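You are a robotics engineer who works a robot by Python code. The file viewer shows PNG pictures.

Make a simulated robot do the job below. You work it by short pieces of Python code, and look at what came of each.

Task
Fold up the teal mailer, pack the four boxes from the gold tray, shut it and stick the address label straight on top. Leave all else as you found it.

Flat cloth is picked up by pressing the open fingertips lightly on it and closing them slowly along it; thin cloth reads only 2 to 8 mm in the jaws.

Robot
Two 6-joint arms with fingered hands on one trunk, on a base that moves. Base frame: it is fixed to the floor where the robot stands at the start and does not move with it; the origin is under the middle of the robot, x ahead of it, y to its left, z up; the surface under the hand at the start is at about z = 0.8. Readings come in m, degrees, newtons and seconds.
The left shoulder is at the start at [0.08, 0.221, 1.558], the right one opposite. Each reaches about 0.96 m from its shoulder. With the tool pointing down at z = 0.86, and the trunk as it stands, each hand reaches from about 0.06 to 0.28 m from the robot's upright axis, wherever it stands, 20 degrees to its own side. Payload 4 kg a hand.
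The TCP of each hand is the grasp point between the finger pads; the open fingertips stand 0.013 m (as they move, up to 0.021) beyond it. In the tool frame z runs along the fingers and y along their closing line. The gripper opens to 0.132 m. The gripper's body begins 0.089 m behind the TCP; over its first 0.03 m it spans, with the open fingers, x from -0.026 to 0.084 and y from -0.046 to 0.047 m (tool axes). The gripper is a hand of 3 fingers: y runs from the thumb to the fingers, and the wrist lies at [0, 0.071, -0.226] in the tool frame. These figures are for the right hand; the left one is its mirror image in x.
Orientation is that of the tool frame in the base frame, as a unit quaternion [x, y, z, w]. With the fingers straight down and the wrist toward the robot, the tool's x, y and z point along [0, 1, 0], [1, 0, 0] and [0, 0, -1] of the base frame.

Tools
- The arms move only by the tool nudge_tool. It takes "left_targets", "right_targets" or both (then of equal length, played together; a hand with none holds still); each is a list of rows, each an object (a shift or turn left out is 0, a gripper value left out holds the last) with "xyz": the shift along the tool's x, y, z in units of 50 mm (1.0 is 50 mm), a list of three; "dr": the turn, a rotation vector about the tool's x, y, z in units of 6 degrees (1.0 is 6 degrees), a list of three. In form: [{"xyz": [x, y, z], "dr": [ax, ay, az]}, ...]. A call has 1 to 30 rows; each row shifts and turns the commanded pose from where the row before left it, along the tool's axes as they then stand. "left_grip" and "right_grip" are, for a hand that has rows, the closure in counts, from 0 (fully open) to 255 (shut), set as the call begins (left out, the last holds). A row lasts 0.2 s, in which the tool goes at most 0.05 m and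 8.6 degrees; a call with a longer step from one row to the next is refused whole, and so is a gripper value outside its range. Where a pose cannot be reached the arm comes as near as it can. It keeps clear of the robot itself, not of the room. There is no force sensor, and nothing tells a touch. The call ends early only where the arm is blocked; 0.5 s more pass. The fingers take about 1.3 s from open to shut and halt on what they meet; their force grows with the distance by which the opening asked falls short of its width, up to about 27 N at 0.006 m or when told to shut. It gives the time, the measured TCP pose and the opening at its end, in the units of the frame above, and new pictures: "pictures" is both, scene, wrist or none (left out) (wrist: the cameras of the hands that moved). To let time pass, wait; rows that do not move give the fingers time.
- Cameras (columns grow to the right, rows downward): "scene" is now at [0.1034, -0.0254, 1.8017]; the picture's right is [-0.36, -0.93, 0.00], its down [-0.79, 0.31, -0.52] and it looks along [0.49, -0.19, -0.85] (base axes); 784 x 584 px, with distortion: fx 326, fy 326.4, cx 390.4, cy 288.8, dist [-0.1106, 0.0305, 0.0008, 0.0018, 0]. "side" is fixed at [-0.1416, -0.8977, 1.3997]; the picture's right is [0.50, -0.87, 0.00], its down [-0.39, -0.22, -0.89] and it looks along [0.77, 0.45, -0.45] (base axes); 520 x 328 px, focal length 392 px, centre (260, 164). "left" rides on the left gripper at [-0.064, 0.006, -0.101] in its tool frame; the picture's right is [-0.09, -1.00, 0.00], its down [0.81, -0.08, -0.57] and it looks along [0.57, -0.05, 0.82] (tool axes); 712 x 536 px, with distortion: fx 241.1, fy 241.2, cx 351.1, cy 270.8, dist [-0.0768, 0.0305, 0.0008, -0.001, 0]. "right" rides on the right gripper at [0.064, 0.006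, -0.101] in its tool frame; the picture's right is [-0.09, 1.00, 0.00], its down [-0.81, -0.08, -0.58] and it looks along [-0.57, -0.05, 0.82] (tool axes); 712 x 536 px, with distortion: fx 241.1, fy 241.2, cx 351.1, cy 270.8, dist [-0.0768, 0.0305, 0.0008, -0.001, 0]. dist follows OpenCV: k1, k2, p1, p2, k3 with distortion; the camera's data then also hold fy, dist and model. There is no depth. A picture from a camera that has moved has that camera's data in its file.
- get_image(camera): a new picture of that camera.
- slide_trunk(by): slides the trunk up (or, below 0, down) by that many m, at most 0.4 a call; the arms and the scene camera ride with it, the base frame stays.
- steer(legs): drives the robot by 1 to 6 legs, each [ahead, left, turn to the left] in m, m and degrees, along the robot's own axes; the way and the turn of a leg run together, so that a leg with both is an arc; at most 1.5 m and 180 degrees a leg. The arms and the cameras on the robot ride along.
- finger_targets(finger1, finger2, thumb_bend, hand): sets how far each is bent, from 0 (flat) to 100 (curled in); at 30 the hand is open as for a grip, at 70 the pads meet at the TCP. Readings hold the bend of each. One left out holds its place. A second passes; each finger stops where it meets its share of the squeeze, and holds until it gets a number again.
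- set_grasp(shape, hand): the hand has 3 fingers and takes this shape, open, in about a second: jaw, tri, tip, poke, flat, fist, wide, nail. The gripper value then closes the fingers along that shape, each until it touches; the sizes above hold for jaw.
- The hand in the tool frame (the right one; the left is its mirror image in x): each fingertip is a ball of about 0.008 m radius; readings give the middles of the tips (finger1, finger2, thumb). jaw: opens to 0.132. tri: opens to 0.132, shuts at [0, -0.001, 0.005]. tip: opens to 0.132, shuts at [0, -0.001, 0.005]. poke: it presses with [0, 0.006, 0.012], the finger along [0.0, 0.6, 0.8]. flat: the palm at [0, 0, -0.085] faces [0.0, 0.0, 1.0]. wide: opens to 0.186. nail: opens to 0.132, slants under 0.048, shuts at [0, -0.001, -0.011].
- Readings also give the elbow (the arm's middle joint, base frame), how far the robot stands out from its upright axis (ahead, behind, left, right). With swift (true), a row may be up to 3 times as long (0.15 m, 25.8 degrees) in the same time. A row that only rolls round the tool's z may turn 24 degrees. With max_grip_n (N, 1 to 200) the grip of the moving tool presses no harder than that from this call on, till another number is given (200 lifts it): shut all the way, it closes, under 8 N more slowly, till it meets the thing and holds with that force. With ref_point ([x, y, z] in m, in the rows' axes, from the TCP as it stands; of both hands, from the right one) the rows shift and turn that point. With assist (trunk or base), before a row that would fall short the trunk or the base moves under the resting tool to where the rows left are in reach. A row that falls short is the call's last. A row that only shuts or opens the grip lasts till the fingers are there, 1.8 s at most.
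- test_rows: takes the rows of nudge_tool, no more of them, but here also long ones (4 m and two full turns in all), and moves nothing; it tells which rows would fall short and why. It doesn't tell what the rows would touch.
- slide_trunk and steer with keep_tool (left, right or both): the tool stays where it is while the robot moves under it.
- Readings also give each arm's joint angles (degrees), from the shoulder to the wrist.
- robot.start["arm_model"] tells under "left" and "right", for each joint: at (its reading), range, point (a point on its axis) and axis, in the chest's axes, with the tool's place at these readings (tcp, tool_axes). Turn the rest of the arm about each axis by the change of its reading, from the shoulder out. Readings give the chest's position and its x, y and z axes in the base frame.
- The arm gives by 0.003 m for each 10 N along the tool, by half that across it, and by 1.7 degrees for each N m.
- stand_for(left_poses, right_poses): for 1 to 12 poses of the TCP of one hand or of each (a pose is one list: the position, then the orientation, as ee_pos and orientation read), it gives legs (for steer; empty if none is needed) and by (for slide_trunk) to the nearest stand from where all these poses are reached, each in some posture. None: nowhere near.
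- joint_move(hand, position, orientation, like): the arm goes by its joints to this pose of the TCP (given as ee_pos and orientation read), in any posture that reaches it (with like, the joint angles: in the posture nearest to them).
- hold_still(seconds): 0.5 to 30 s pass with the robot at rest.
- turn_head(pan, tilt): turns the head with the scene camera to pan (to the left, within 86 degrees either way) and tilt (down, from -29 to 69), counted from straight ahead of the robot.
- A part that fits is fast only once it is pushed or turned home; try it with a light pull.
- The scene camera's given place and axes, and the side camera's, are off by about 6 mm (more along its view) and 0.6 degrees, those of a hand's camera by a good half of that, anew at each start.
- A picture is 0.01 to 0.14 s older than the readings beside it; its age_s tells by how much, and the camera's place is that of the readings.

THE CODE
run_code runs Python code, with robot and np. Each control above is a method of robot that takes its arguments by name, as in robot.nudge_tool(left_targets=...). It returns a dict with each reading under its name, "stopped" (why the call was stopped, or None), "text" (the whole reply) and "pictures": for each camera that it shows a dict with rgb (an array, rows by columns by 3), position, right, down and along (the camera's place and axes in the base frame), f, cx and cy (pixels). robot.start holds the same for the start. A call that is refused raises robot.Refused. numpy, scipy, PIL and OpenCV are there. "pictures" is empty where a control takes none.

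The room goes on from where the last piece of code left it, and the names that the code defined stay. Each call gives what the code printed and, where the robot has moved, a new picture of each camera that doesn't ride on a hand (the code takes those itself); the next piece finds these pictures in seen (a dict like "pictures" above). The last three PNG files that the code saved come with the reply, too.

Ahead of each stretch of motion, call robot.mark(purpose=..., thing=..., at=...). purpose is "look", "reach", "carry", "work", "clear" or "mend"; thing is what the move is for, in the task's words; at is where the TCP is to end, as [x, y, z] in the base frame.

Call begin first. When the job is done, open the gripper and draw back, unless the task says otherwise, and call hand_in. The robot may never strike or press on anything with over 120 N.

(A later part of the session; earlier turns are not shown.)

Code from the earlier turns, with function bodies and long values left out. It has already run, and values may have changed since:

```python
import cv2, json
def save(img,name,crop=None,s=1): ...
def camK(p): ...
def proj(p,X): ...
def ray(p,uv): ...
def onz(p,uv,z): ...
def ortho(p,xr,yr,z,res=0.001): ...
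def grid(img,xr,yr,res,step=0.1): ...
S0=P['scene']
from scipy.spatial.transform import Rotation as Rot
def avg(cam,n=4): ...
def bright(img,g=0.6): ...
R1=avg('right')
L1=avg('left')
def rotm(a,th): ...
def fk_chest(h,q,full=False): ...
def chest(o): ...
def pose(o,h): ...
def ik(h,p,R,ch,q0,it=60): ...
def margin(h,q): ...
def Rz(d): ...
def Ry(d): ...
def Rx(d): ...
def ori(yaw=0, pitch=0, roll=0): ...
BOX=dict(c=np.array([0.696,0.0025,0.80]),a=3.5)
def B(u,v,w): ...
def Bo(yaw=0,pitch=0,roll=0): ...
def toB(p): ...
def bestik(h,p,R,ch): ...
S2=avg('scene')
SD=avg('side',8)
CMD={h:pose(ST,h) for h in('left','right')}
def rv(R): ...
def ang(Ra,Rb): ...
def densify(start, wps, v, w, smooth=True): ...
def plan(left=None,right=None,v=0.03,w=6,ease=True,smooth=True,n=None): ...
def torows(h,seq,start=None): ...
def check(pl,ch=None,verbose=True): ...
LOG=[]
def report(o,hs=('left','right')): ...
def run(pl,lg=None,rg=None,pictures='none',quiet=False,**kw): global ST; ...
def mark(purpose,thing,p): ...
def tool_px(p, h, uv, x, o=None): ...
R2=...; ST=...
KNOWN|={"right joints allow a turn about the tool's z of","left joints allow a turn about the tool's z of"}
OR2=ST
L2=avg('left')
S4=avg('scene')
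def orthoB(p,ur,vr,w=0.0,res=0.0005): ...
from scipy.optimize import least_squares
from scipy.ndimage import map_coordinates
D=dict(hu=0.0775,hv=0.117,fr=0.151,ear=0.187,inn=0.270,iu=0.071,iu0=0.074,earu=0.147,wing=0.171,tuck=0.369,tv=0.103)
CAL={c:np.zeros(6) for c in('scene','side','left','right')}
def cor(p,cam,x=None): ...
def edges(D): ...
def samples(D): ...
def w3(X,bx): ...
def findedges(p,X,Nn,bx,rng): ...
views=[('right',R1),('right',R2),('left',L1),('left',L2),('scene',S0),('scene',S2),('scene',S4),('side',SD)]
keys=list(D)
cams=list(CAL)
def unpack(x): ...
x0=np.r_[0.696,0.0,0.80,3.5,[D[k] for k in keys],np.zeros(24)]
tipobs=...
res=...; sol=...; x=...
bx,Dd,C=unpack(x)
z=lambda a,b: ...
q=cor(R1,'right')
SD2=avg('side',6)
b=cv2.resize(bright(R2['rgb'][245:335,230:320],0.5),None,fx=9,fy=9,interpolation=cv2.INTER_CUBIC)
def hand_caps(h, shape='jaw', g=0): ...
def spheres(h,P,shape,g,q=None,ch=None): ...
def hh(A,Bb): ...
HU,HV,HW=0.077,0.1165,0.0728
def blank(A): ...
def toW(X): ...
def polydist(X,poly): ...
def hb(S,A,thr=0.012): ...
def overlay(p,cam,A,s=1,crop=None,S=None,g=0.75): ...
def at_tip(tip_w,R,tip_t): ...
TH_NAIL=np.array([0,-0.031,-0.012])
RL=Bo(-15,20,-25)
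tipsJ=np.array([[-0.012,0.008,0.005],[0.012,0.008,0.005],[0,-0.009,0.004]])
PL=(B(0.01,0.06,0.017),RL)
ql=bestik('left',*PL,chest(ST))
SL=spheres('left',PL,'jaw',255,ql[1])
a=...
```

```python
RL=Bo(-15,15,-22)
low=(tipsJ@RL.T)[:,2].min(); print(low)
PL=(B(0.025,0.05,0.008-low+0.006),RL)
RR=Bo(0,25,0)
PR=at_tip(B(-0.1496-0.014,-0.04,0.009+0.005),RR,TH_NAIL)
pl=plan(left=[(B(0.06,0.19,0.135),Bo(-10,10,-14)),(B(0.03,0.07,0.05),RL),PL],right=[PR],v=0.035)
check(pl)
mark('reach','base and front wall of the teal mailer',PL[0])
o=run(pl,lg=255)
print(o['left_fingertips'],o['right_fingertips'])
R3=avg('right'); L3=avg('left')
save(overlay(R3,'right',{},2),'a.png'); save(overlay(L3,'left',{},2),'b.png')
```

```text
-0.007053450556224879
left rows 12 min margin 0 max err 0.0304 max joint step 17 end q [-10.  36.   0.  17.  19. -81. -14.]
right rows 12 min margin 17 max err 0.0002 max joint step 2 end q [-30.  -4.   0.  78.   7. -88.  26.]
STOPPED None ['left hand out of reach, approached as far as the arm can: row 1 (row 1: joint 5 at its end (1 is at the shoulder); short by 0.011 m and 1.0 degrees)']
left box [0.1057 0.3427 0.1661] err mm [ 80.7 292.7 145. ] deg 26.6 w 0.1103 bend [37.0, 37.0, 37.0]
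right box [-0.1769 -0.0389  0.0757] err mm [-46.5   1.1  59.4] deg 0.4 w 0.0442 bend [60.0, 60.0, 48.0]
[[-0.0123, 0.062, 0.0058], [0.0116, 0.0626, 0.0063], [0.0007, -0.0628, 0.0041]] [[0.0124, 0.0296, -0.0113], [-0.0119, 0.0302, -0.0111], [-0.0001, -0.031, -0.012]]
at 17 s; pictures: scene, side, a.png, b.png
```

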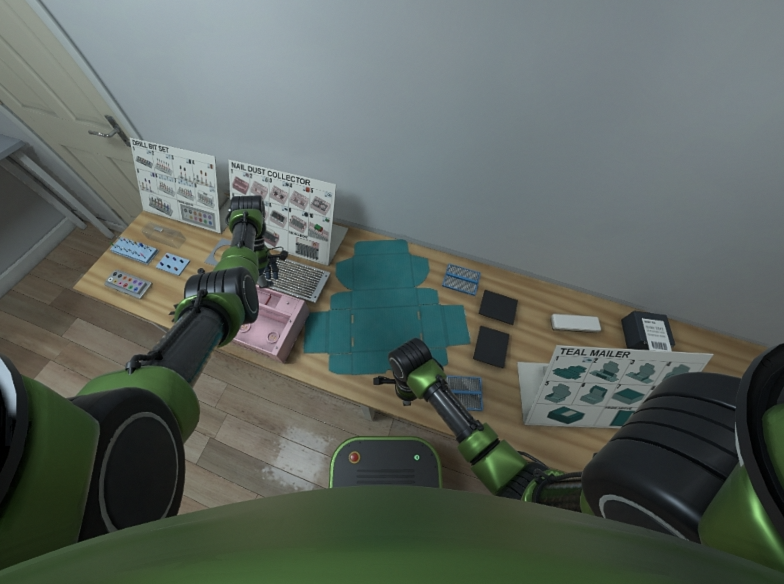

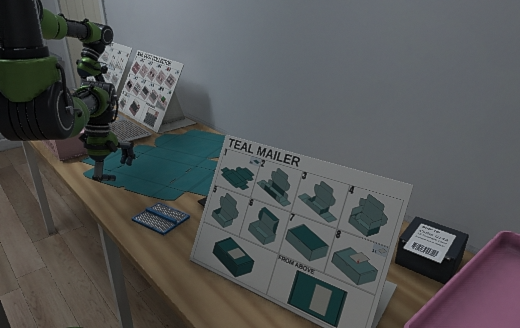

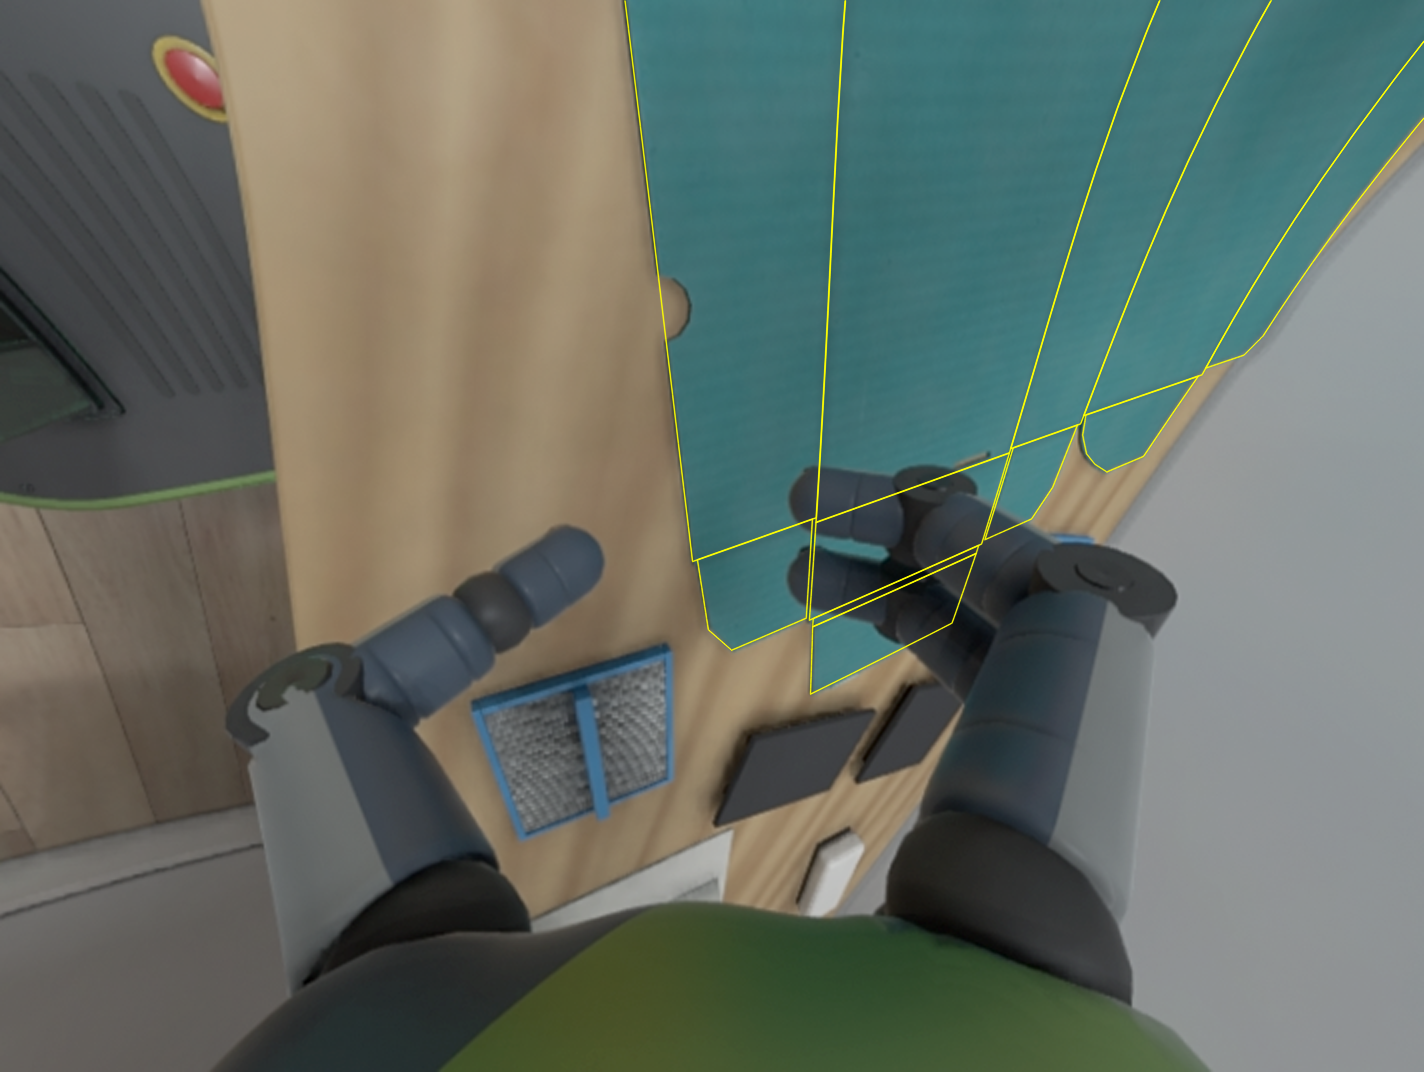

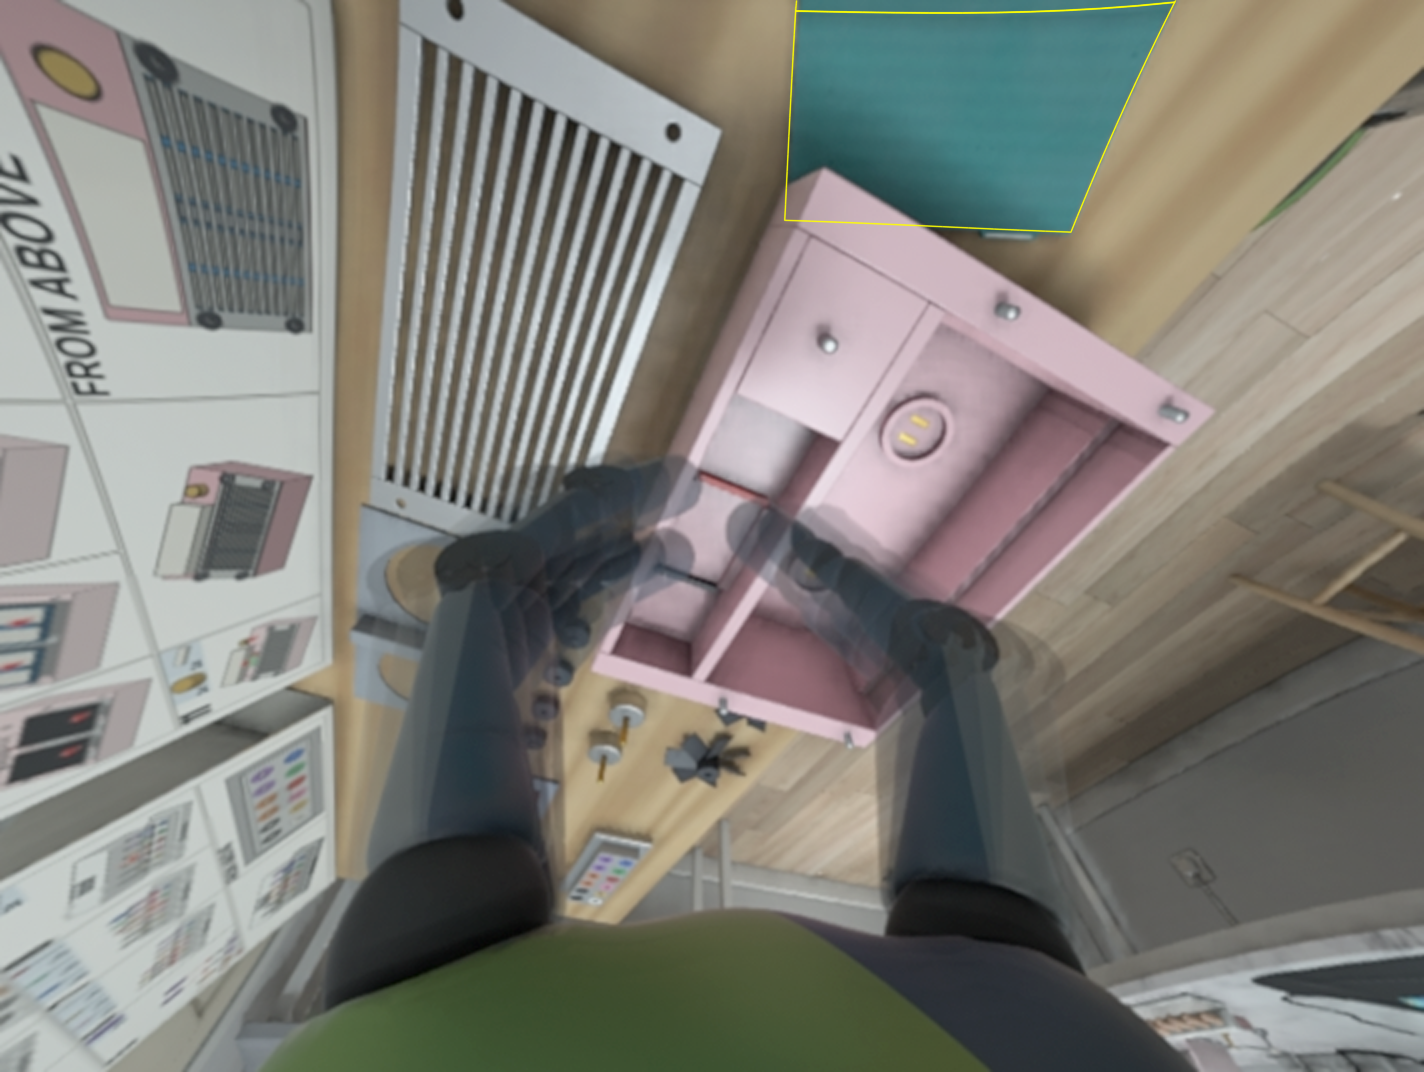

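```python
def sync():
    for h in CMD: CMD[h]=pose(ST,h)
def tested(pl):
    N=len(next(iter(pl.values())))
    if N<=30:
        t=robot.test_rows(**{h+'_targets':torows(h,s) for h,s in pl.items()})['text']
    else:
        k=list(range(1,N,2))+([N-1] if N%2 else [])
        t=robot.test_rows(**{h+'_targets':torows(h,[s[i] for i in k][:30]) for h,s in pl.items()})['text']
    if 'fall short' in t: raise RuntimeError(t)
def run(pl,lg=None,rg=None,pictures='none',quiet=False,test=True,**kw):
    global ST
    if test: tested(pl)
    N=len(next(iter(pl.values())))
    for i0 in range(0,N,30):
        a=dict(kw)
        for h,seq in pl.items(): a[h+'_targets']=torows(h,seq[i0:i0+30])
        if lg is not None: a['left_grip']=int(lg)
        if rg is not None: a['right_grip']=int(rg)
        o=robot.nudge_tool(pictures=pictures,**a); ST=o; LOG.append(o)
        for h,seq in pl.items(): CMD[h]=seq[min(i0+30,N)-1]
        extra=[ln for ln in o['text'].split('\n') if ln.split(':')[0] not in KNOWN]
        if o['stopped'] or extra:
            print('NOTE',o['stopped'],extra); report(o,list(pl))
            if o['stopped'] or 'out of reach' in o['text'] or 'block' in o['text']:
                sync(); raise RuntimeError('call ended early')
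    if not quiet: report(o,list(pl))
    return o
sync()
up=np.array([0,0,0.05])
pl=plan(left=[(B(0.10,0.31,0.165),Bo(-5,10,-4)),(B(0.06,0.17,0.145),Bo(-10,14,-14)),(PL[0]+up+[0,0,0.012],RL)],right=[(PR[0]+up+[0,0,0.012],RR)],v=0.035)
check(pl)
mark('reach','base and front wall of the teal mailer',PL[0])
o=run(pl,lg=255)
o=robot.slide_trunk(by=-0.05); ST=o; print(o['chest position']); 
for h in CMD: CMD[h]=(CMD[h][0]-up,CMD[h][1])
report(o); print(o['left_fingertips'],o['left_joint angles'],o['right_joint angles'])
```

```text
left rows 12 min margin 0 max err 0.0171 max joint step 10 end q [ -10.   23.    0.   52.   20. -102.   -7.]
right rows 12 min margin 16 max err 0.0001 max joint step 1 end q [-30.  -6.   0.  92.   7. -99.  27.]
Traceback (most recent call last):
  File "code18", line 35, in <module>
    o=run(pl,lg=255)
  File "code18", line 14, in run
    if test: tested(pl)
             ~~~~~~^^^^
  File "code18", line 11, in tested
    if 'fall short' in t: raise RuntimeError(t)
                          ^^^^^^^^^^^^^^^^^^^^^
RuntimeError: left hand would fall short: row 1, 2, 3, 4, 5, 6 (row 1: joint 5 at its end (1 is at the shoulder); short by 0.009 m and 3.0 degrees; another posture of the arm reaches the last pose; with assist the robot looks for a place from which the rows are in reach)
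left fingertips at the last pose, as now bent (base frame): [[0.733, 0.036, 0.889], [0.737, 0.058, 0.881], [0.713, 0.049, 0.88]]
right fingertips at the last pose, as now bent (base frame): [[0.595, -0.035, 0.904], [0.597, -0.059, 0.904], [0.541, -0.051, 0.879]]
at 17 s; pictures: scene, side
```

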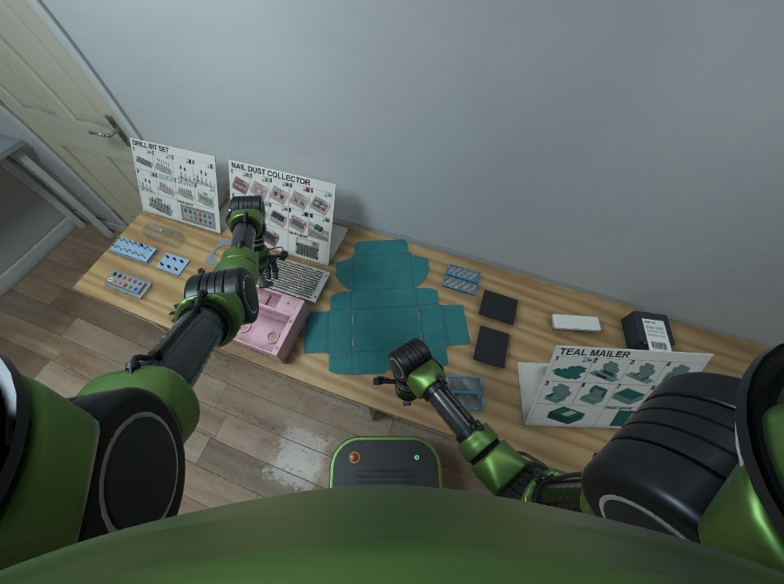

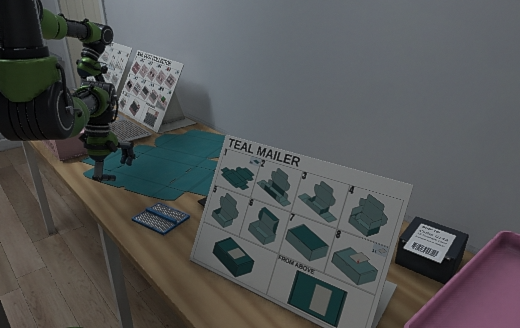

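```python
def fkw(h,q,ch=None):
    c,C_=ch or chest(ST); T,RT=fk_chest(h,q); U,_,Vt=np.linalg.svd(C_@RT); return C_@T+c,U@Vt
def jway(h,P1,q1=None,P0=None,q0=None,n=8,lift=0.0):
    P0=P0 or CMD[h]; q0=np.array(ST[h+'_joint angles']) if q0 is None else q0
    if q1 is None:
        q1,e=ik(h,*P1,chest(ST),q0,200)
        if e>1e-3: print('jway: seed failed',e); q1=bestik(h,*P1,chest(ST))[1]
    f0=fkw(h,q0); f1=fkw(h,q1); d0=P0[0]-f0[0]; d1=P1[0]-f1[0]; r0=rv(P0[1]@f0[1].T); r1=rv(P1[1]@f1[1].T); W=[]
    for s in np.arange(1,n+1)/n:
        p,R=fkw(h,q0*(1-s)+q1*s); W.append((p+d0*(1-s)+d1*s+[0,0,lift*4*s*(1-s)],Rot.from_rotvec(r0*(1-s)+r1*s).as_matrix()@R))
    return W
W=jway('left',(PL[0]+up+[0,0,0.012],RL))
print(np.array([toB(p) for p,R in W]).round(3))
pl=plan(left=W,right=[(PR[0]+up+[0,0,0.012],RR)],v=0.035)
check(pl)
mark('reach','base and front wall of the teal mailer',PL[0])
o=run(pl,lg=255)
o=robot.slide_trunk(by=-0.05); ST=o; print(o['chest position']); 
for h in CMD: CMD[h]=(CMD[h][0]-up,CMD[h][1])
report(o); print(o['left_fingertips'],o['left_joint angles'],o['right_joint angles'])
```

```text
[[0.105 0.304 0.151]
 [0.102 0.265 0.137]
 [0.095 0.226 0.125]
 [0.086 0.188 0.113]
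 [0.075 0.152 0.104]
 [0.06  0.116 0.096]
 [0.044 0.082 0.089]
 [0.025 0.05  0.083]]
left rows 11 min margin 3 max err 0.0001 max joint step 5 end q [ -10.   23.    0.   52.   20. -102.   -7.]
right rows 11 min margin 16 max err 0.0001 max joint step 1 end q [-30.  -6.   0.  92.   7. -99.  27.]
left box [0.0249 0.0483 0.0848] err mm [-0.1 -1.7  1.7] deg 0.2 w 0.0001 bend [73.0, 73.0, 73.0]
right box [-0.1285 -0.0411  0.0779] err mm [ 1.9 -1.1 -0.4] deg 0.3 w 0.0442 bend [60.0, 60.0, 48.0]
[0.1803, 0.0009, 1.5086]
left box [0.0246 0.0493 0.035 ] err mm [-0.4 -0.7  1.9] deg 0.2 w 0.0001 bend [73.0, 73.0, 73.0]
right box [-0.1297 -0.0413  0.0283] err mm [ 0.8 -1.3  0. ] deg 0.3 w 0.0442 bend [60.0, 60.0, 48.0]
[[-0.0122, 0.0028, 0.0042], [0.012, 0.003, 0.0039], [-0.0006, 0.0013, -0.0003]] [-10.2, 21.6, 0.0, 55.0, 19.8, -102.7, -6.0] [-30.7, -6.9, 0.0, 92.3, 6.6, -98.6, 27.6]
at 23 s; pictures: scene, side
```

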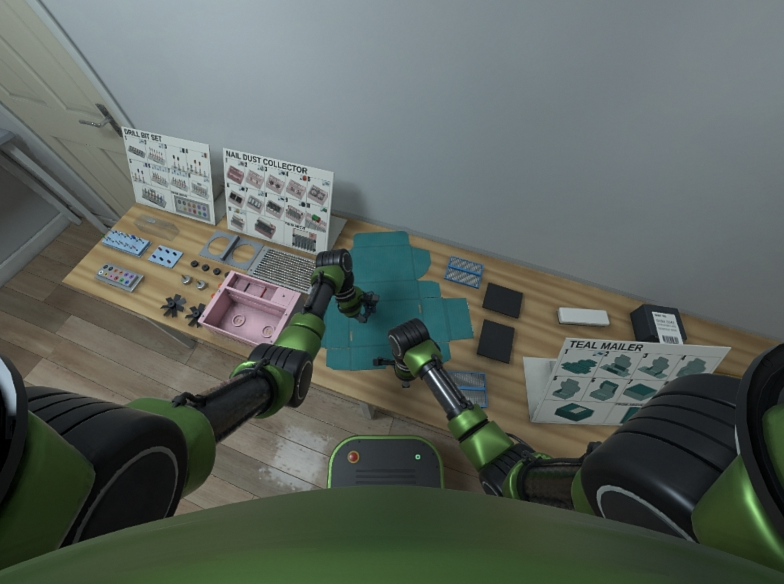

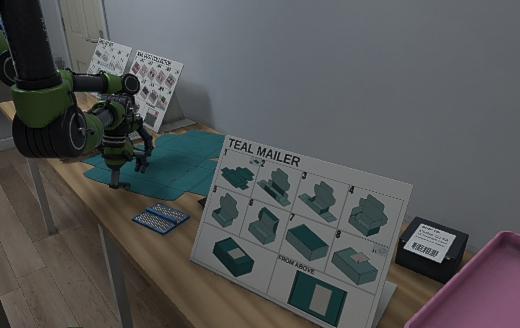

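```python
def tipsB(o,h):
    T,R=pose(o,h); return toB(np.array(o[h+'_fingertips'])@R.T+T)
R4=avg('right'); L4=avg('left'); O4=ST
save(overlay(R4,'right',{},2),'a.png'); save(overlay(L4,'left',{},2),'b.png')
print(tipsB(ST,'left').round(4),tipsB(ST,'right').round(4))
```

```text
[[0.0251 0.0361 0.0364]
 [0.0309 0.0579 0.0277]
 [0.0257 0.0486 0.0358]] [[-0.1076 -0.0288  0.051 ]
 [-0.107  -0.0531  0.0512]
 [-0.1628 -0.0413  0.026 ]]
at 29 s; pictures: a.png, b.png
```

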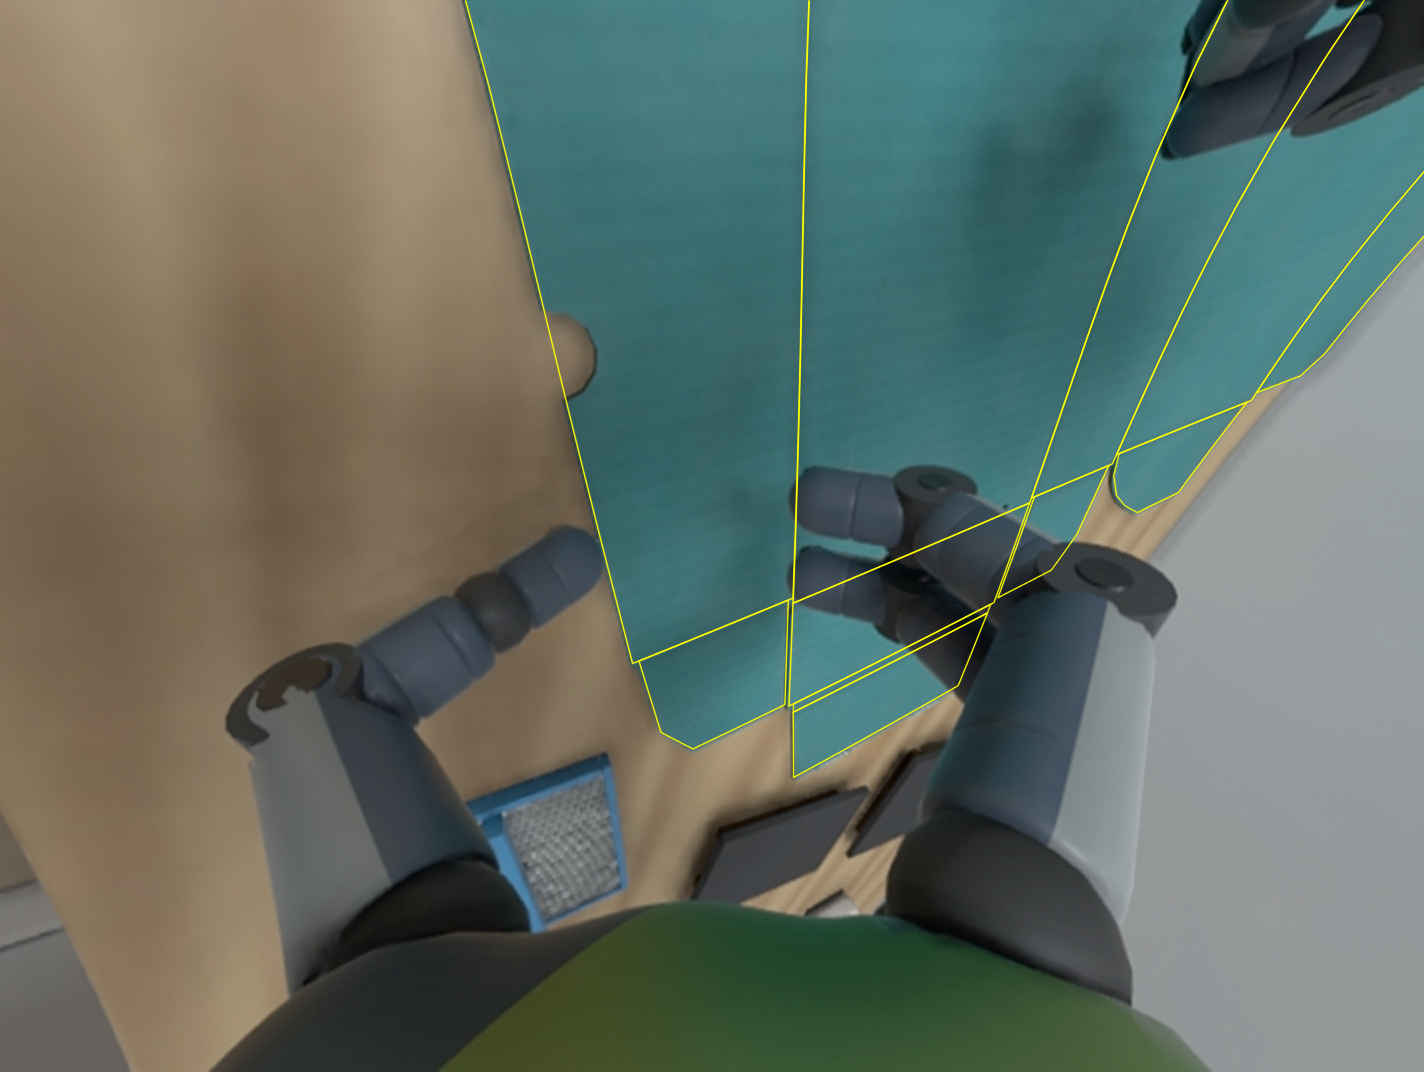

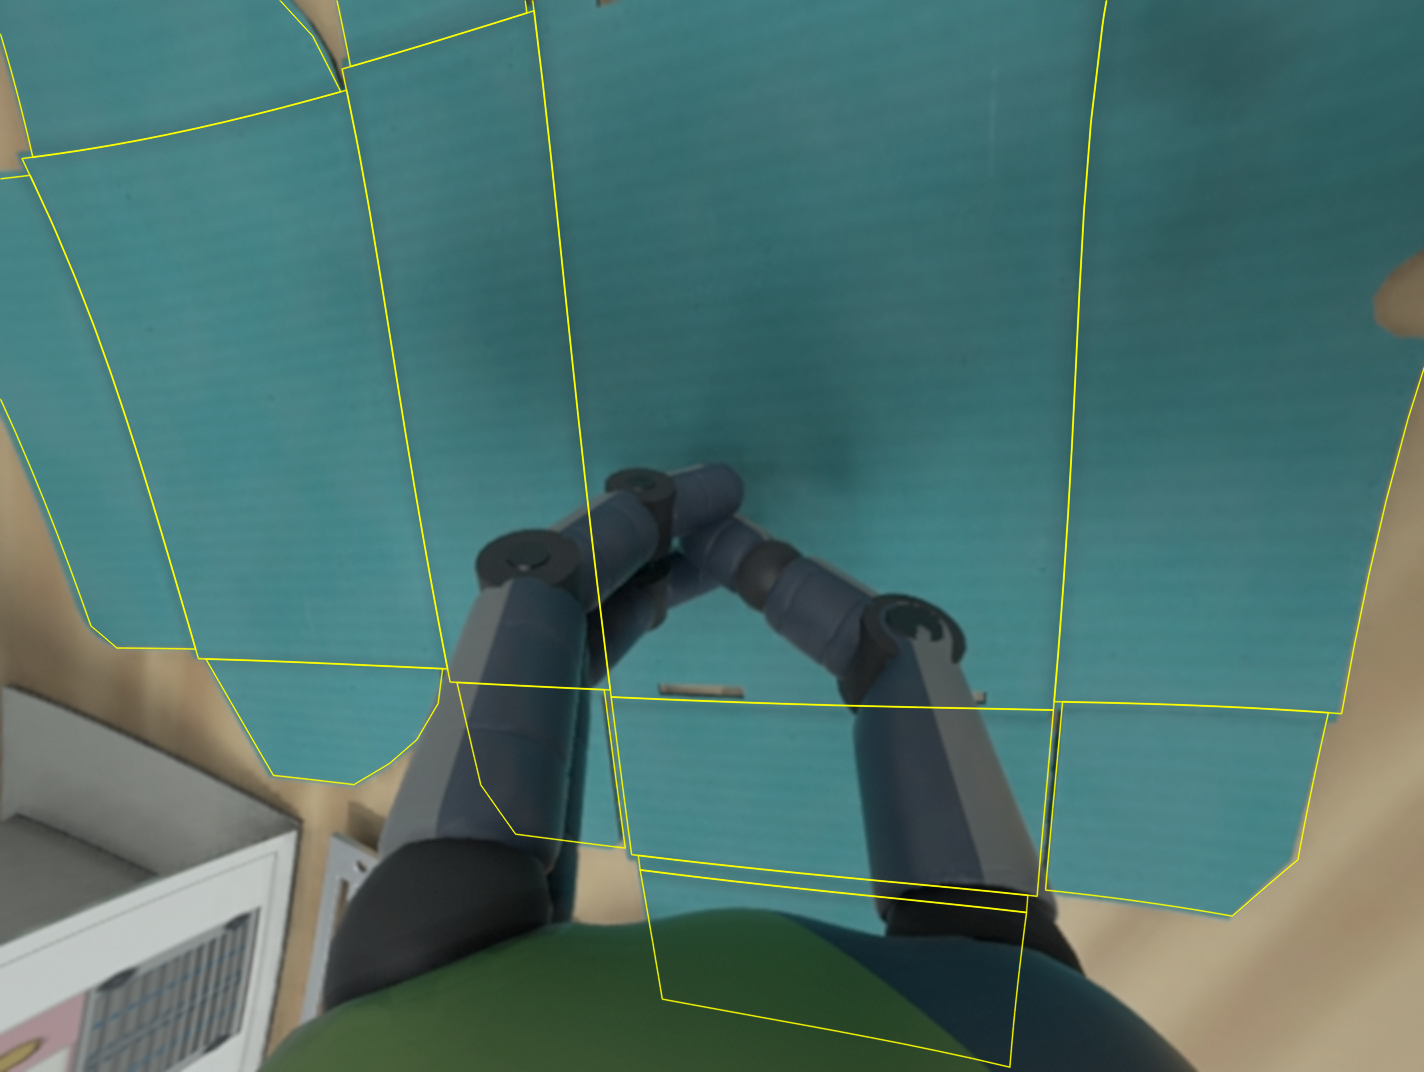

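```python
def sh(h,du=0,dv=0,dw=0): return (CMD[h][0]+Rz(BOX['a'])@np.array([du,dv,dw]),CMD[h][1])
def tips(hs=('left','right')):
    for h in hs: print('  ',h,'tipsB',tipsB(ST,h).round(4).tolist(),'tool',ST[h+'_fingertips'])
mark('reach','base and front wall of the teal mailer',sh('left',dw=-0.022)[0])
o=run(plan(left=[sh('left',dw=-0.019)],right=[sh('right',dw=-0.017)],v=0.008)); tips()
o=run(plan(left=[sh('left',dw=-0.003)],right=[sh('right',dw=-0.003)],v=0.003,ease=False)); tips()
```

```text
left box [0.0251 0.0486 0.0169] err mm [ 0.1 -1.4  2.8] deg 0.4 w 0.0001 bend [73.0, 73.0, 73.0]
right box [-0.128  -0.0395  0.0102] err mm [ 2.4  0.5 -1.1] deg 0.3 w 0.0442 bend [60.0, 60.0, 48.0]
   left tipsB [[0.0238, 0.0373, 0.0184], [0.0296, 0.0579, 0.0096], [0.0261, 0.048, 0.0177]] tool [[-0.011, 0.0009, 0.0031], [0.0121, 0.0011, 0.0034], [-0.0006, 0.0013, -0.0003]]
   right tipsB [[-0.106, -0.027, 0.0329], [-0.1054, -0.0513, 0.0331], [-0.1612, -0.0395, 0.0079]] tool [[0.0124, 0.0296, -0.0113], [-0.0119, 0.0302, -0.0111], [-0.0001, -0.031, -0.012]]
left box [0.0256 0.0477 0.0159] err mm [ 0.6 -2.3  4.8] deg 0.5 w 0.0001 bend [73.0, 74.0, 73.0]
right box [-0.1279 -0.0395  0.0085] err mm [2.5 0.5 0.2] deg 0.3 w 0.0442 bend [60.0, 60.0, 48.0]
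   left tipsB [[0.0243, 0.0364, 0.0174], [0.0286, 0.0575, 0.009], [0.0266, 0.0471, 0.0167]] tool [[-0.011, 0.0009, 0.0031], [0.0121, -0.0003, 0.0026], [-0.0006, 0.0013, -0.0003]]
   right tipsB [[-0.1059, -0.027, 0.0312], [-0.1053, -0.0513, 0.0314], [-0.1611, -0.0395, 0.0062]] tool [[0.0124, 0.0296, -0.0113], [-0.0119, 0.0302, -0.0111], [-0.0001, -0.031, -0.012]]
at 32 s; pictures: scene, side
```

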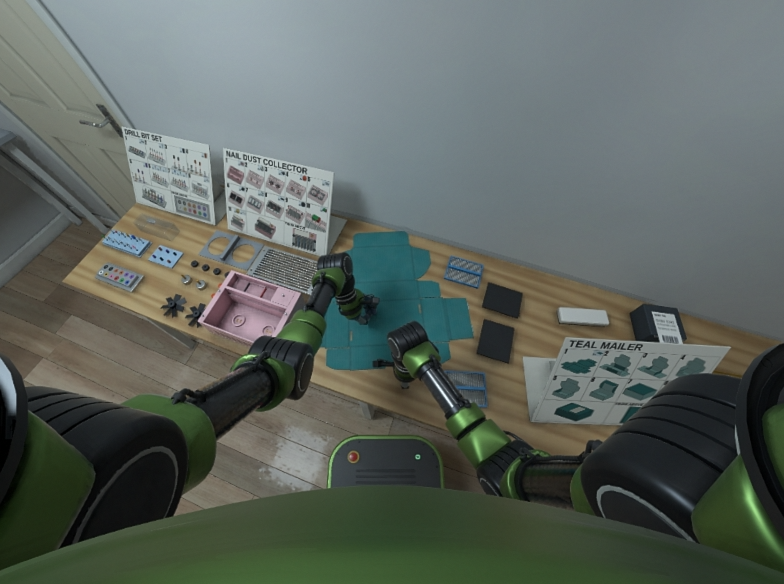

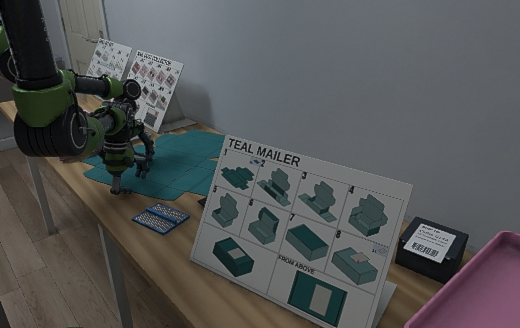

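```python
mark('work','front wall of the teal mailer',sh('right',du=0.012,dw=-0.001)[0])
o=run(plan(right=[sh('right',du=0.003,dw=-0.001),sh('right',du=0.0115,dw=-0.001)],v=0.003,ease=False)); tips(['right'])
R5=avg('right'); 
a=overlay(R5,'right',None,6,(190,200,400,370)); save(a,'a.png'); save(overlay(R5,'right',{},2),'b.png')
```

```text
right box [-0.1198 -0.0393  0.0083] err mm [-0.9  0.7  1. ] deg 0.7 w 0.0457 bend [60.0, 60.0, 48.0]
   right tipsB [[-0.0975, -0.027, 0.0308], [-0.0969, -0.0513, 0.0308], [-0.1549, -0.0397, 0.0058]] tool [[0.0124, 0.0296, -0.0113], [-0.0119, 0.0302, -0.0111], [-0.0004, -0.033, -0.0122]]
at 34 s; pictures: scene, side, a.png, b.png
```

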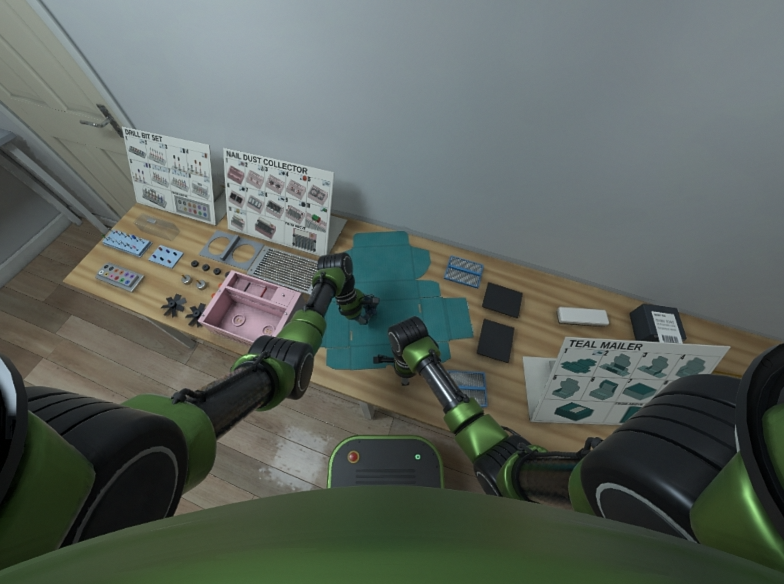

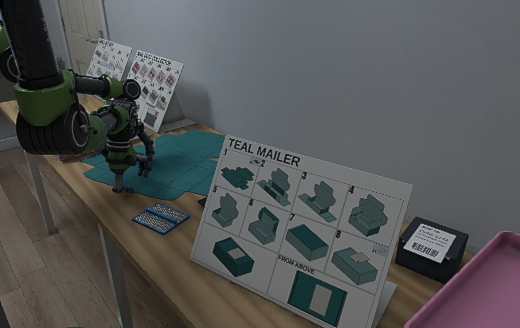

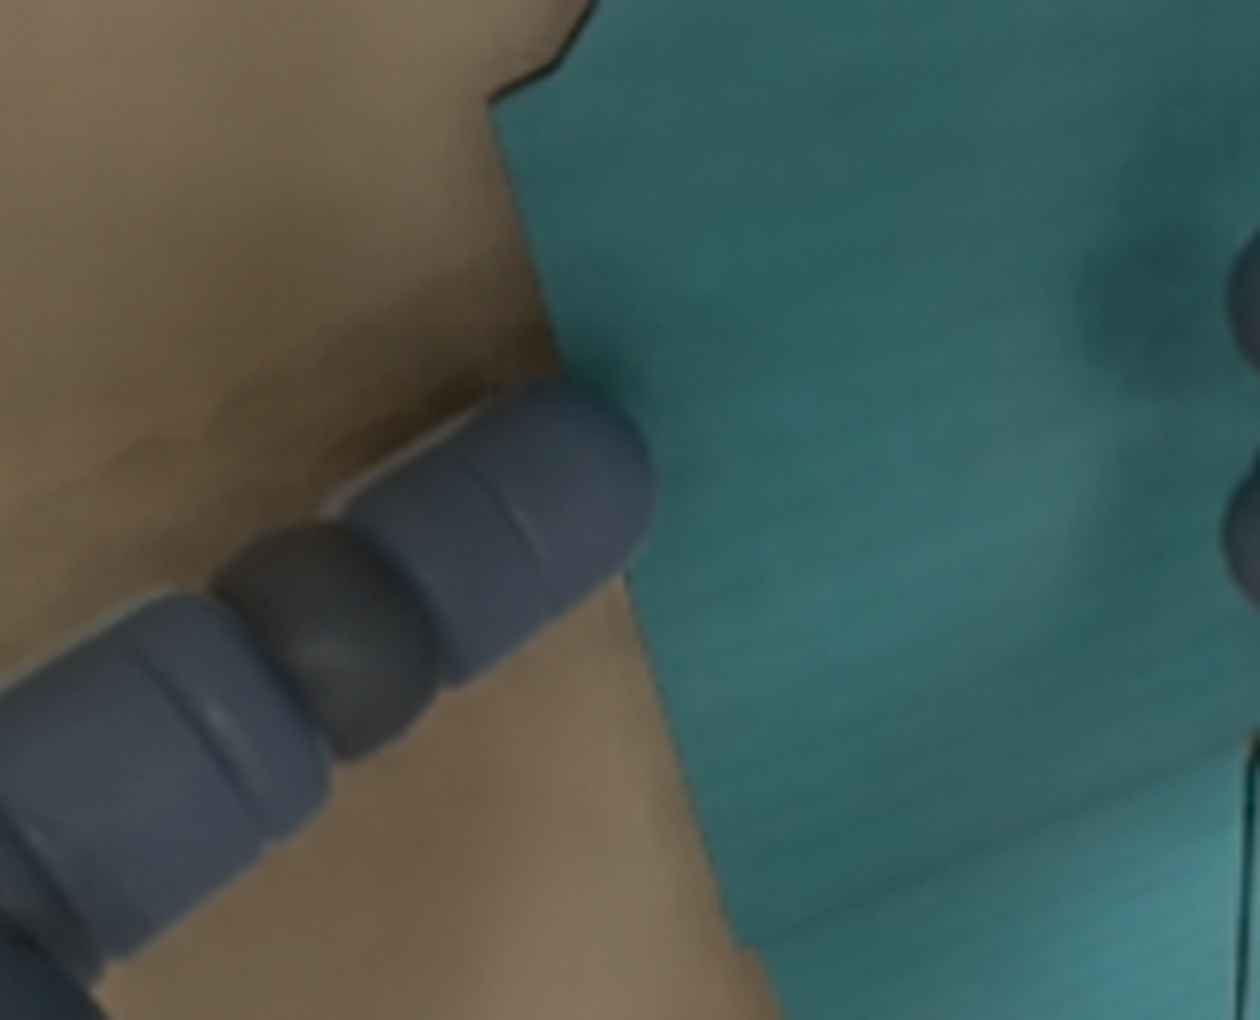

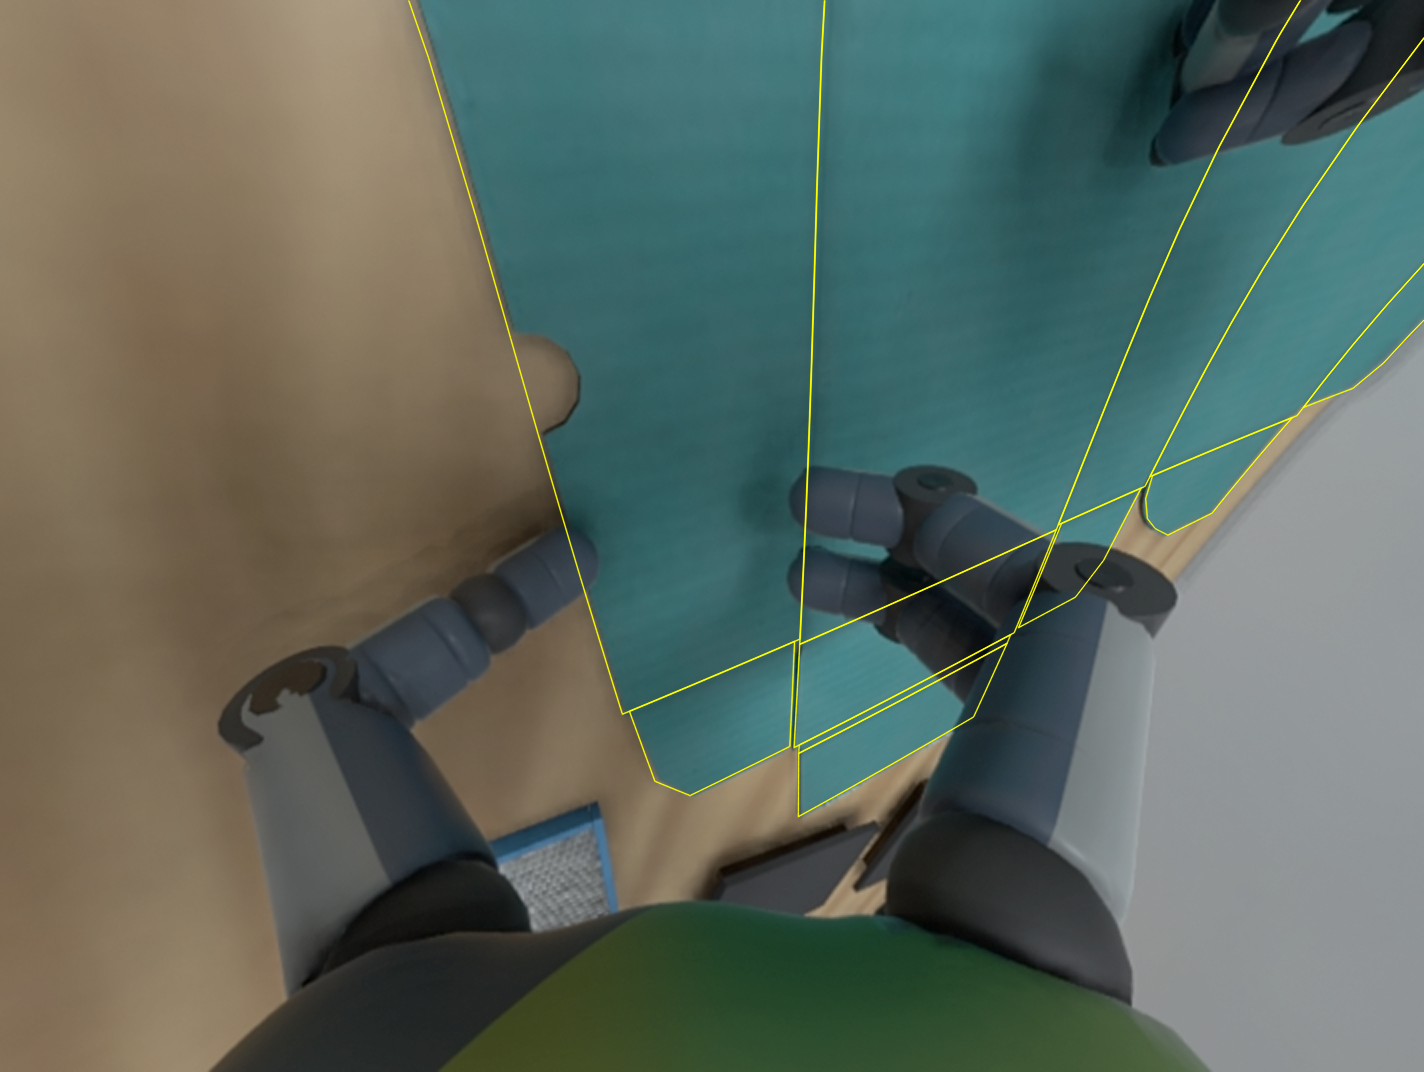

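```python
mark('work','front wall of the teal mailer',sh('right',du=0.003,dw=0.016)[0])
o=run(plan(right=[sh('right',du=0.0008,dw=0.005),sh('right',du=0.003,dw=0.016)],v=0.003,ease=False)); tips(['right'])
R5=avg('right'); 
save(overlay(R5,'right',{},2),'b.png')
```

```text
right box [-0.1145 -0.041   0.0218] err mm [ 1.4 -1.  -1.5] deg 0.3 w 0.0428 bend [60.0, 60.0, 48.0]
   right tipsB [[-0.0925, -0.0287, 0.0446], [-0.0918, -0.053, 0.0445], [-0.1457, -0.0409, 0.0205]] tool [[0.0124, 0.0296, -0.0113], [-0.0119, 0.0302, -0.0111], [0.0001, -0.0288, -0.012]]
at 36 s; pictures: scene, side, b.png
```

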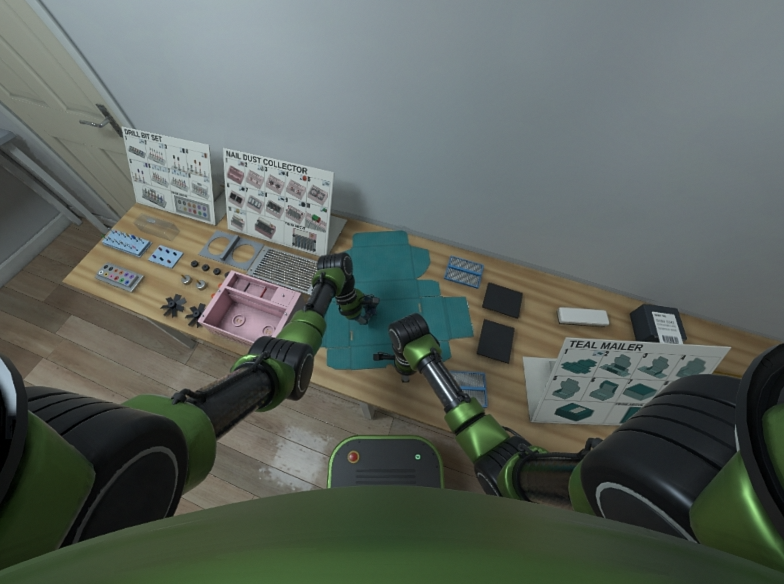

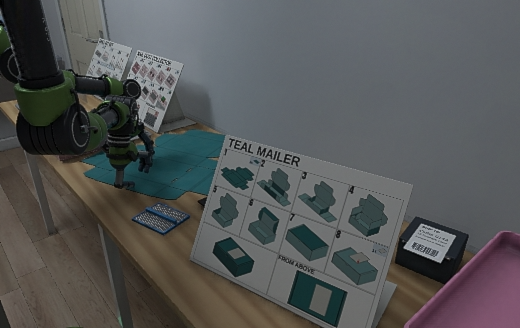

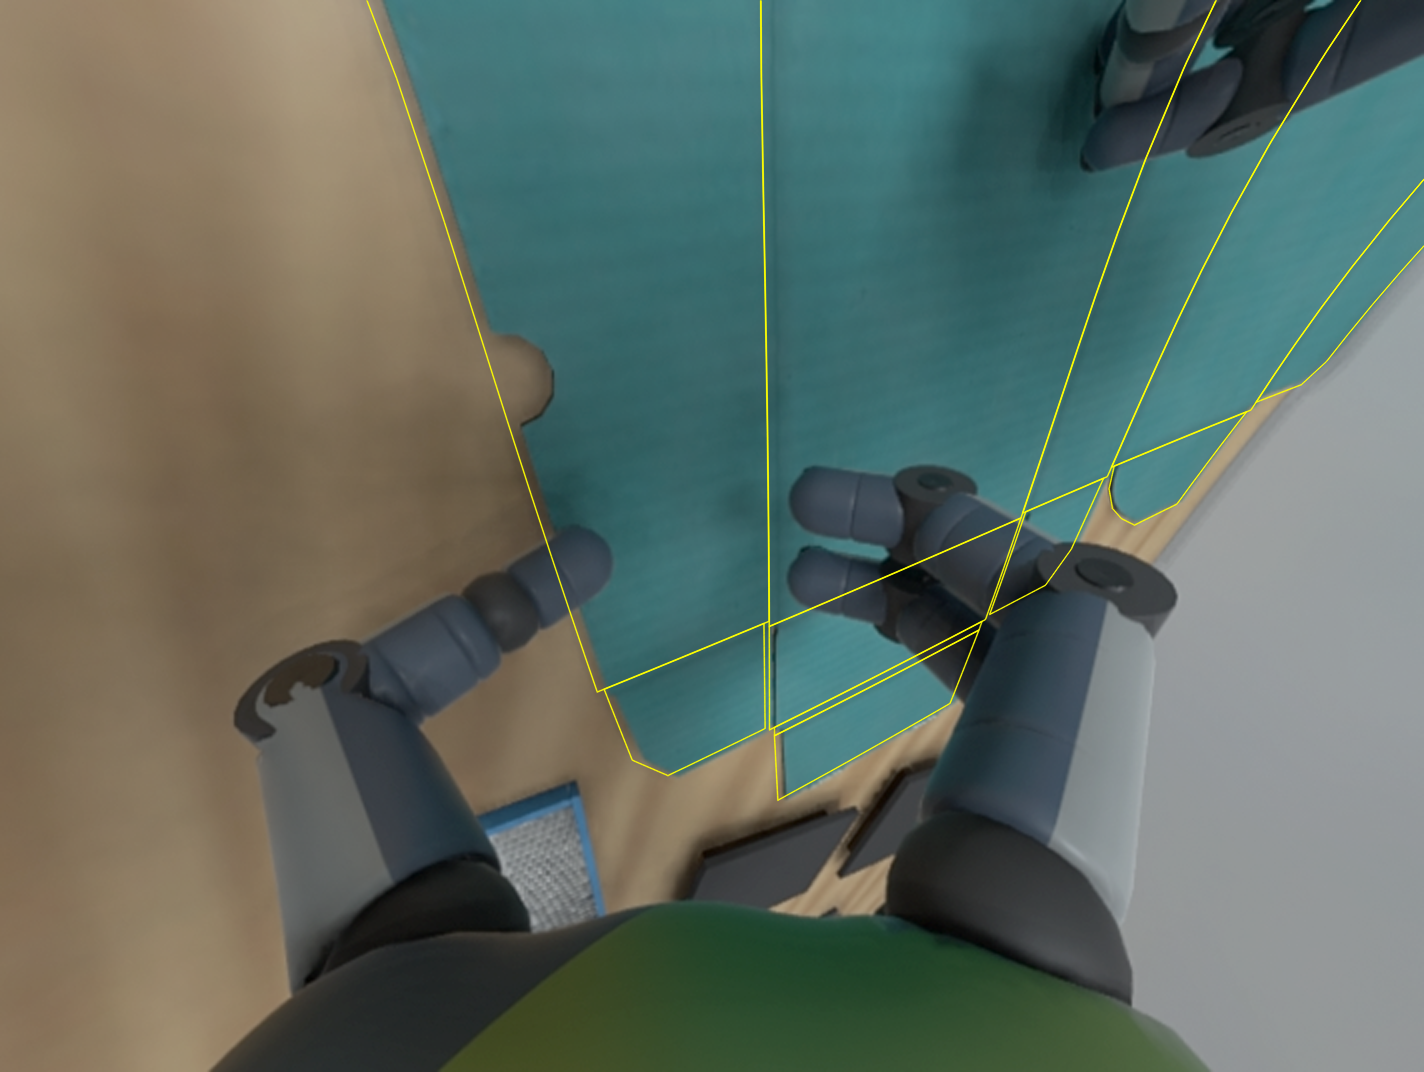

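```python
R6=avg('right',10)
a=cv2.resize(bright(R6['rgb'][0:110,520:650],0.45),None,fx=8,fy=8,interpolation=cv2.INTER_CUBIC)
b=cv2.resize(bright(R6['rgb'][130:240,230:310],0.7),None,fx=8,fy=8,interpolation=cv2.INTER_CUBIC)
save(np.hstack([a,b]),'a.png')
# thickness: dark band of the front edge in R2
q=cor(R2,'right'); print(toB(q['position']))
us=np.arange(-0.156,-0.143,0.0002); prof=np.zeros((len(us),3))
for v_ in np.arange(0.02,0.06,0.001):
    u=proj(q,toW(np.c_[us,np.full_like(us,v_),0*us])); prof+=np.stack([map_coordinates(R2['rgb'][...,k].astype(float),[u[:,1],u[:,0]],order=1) for k in range(3)],1)/40
for u_,p_ in list(zip(us,prof))[::2]: print(round(u_*1000,1),p_.round(0))
q=cor(R1,'right'); print(toB(q['position']))
save(grid(orthoB(q,(0.02,0.09),(-0.16,-0.09),0,0.0001),(0.02,0.09),(-0.16,-0.09),0.0001,0.01),'b.png')
```

```text
[-0.2155947   0.03008544  0.17696628]
-156.0 [137. 117.  89.]
-155.6 [137. 117.  89.]
-155.2 [136. 116.  88.]
-154.8 [134. 115.  87.]
-154.4 [132. 113.  87.]
-154.0 [130. 111.  85.]
-153.6 [127. 109.  83.]
-153.2 [124. 106.  81.]
-152.8 [120. 103.  79.]
-152.4 [117. 100.  76.]
-152.0 [114.  98.  75.]
-151.6 [113.  97.  75.]
-151.2 [111.  96.  75.]
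-150.8 [107.  94.  75.]
-150.4 [93. 84. 68.]
-150.0 [68. 65. 53.]
-149.6 [45. 51. 42.]
-149.2 [36. 52. 48.]
-148.8 [41. 67. 65.]
-148.4 [48. 83. 84.]
-148.0 [50. 92. 94.]
-147.6 [48. 94. 97.]
-147.2 [46. 93. 97.]
-146.8 [44. 93. 96.]
-146.4 [44. 92. 96.]
-146.0 [44. 92. 96.]
-145.6 [44. 92. 95.]
-145.2 [44. 92. 95.]
-144.8 [44. 92. 95.]
-144.4 [44. 92. 95.]
-144.0 [44. 92. 95.]
-143.6 [44. 92. 95.]
-143.2 [44. 92. 95.]
[-0.10142467 -0.14486807  0.24492955]
at 36 s; pictures: a.png, b.png
```

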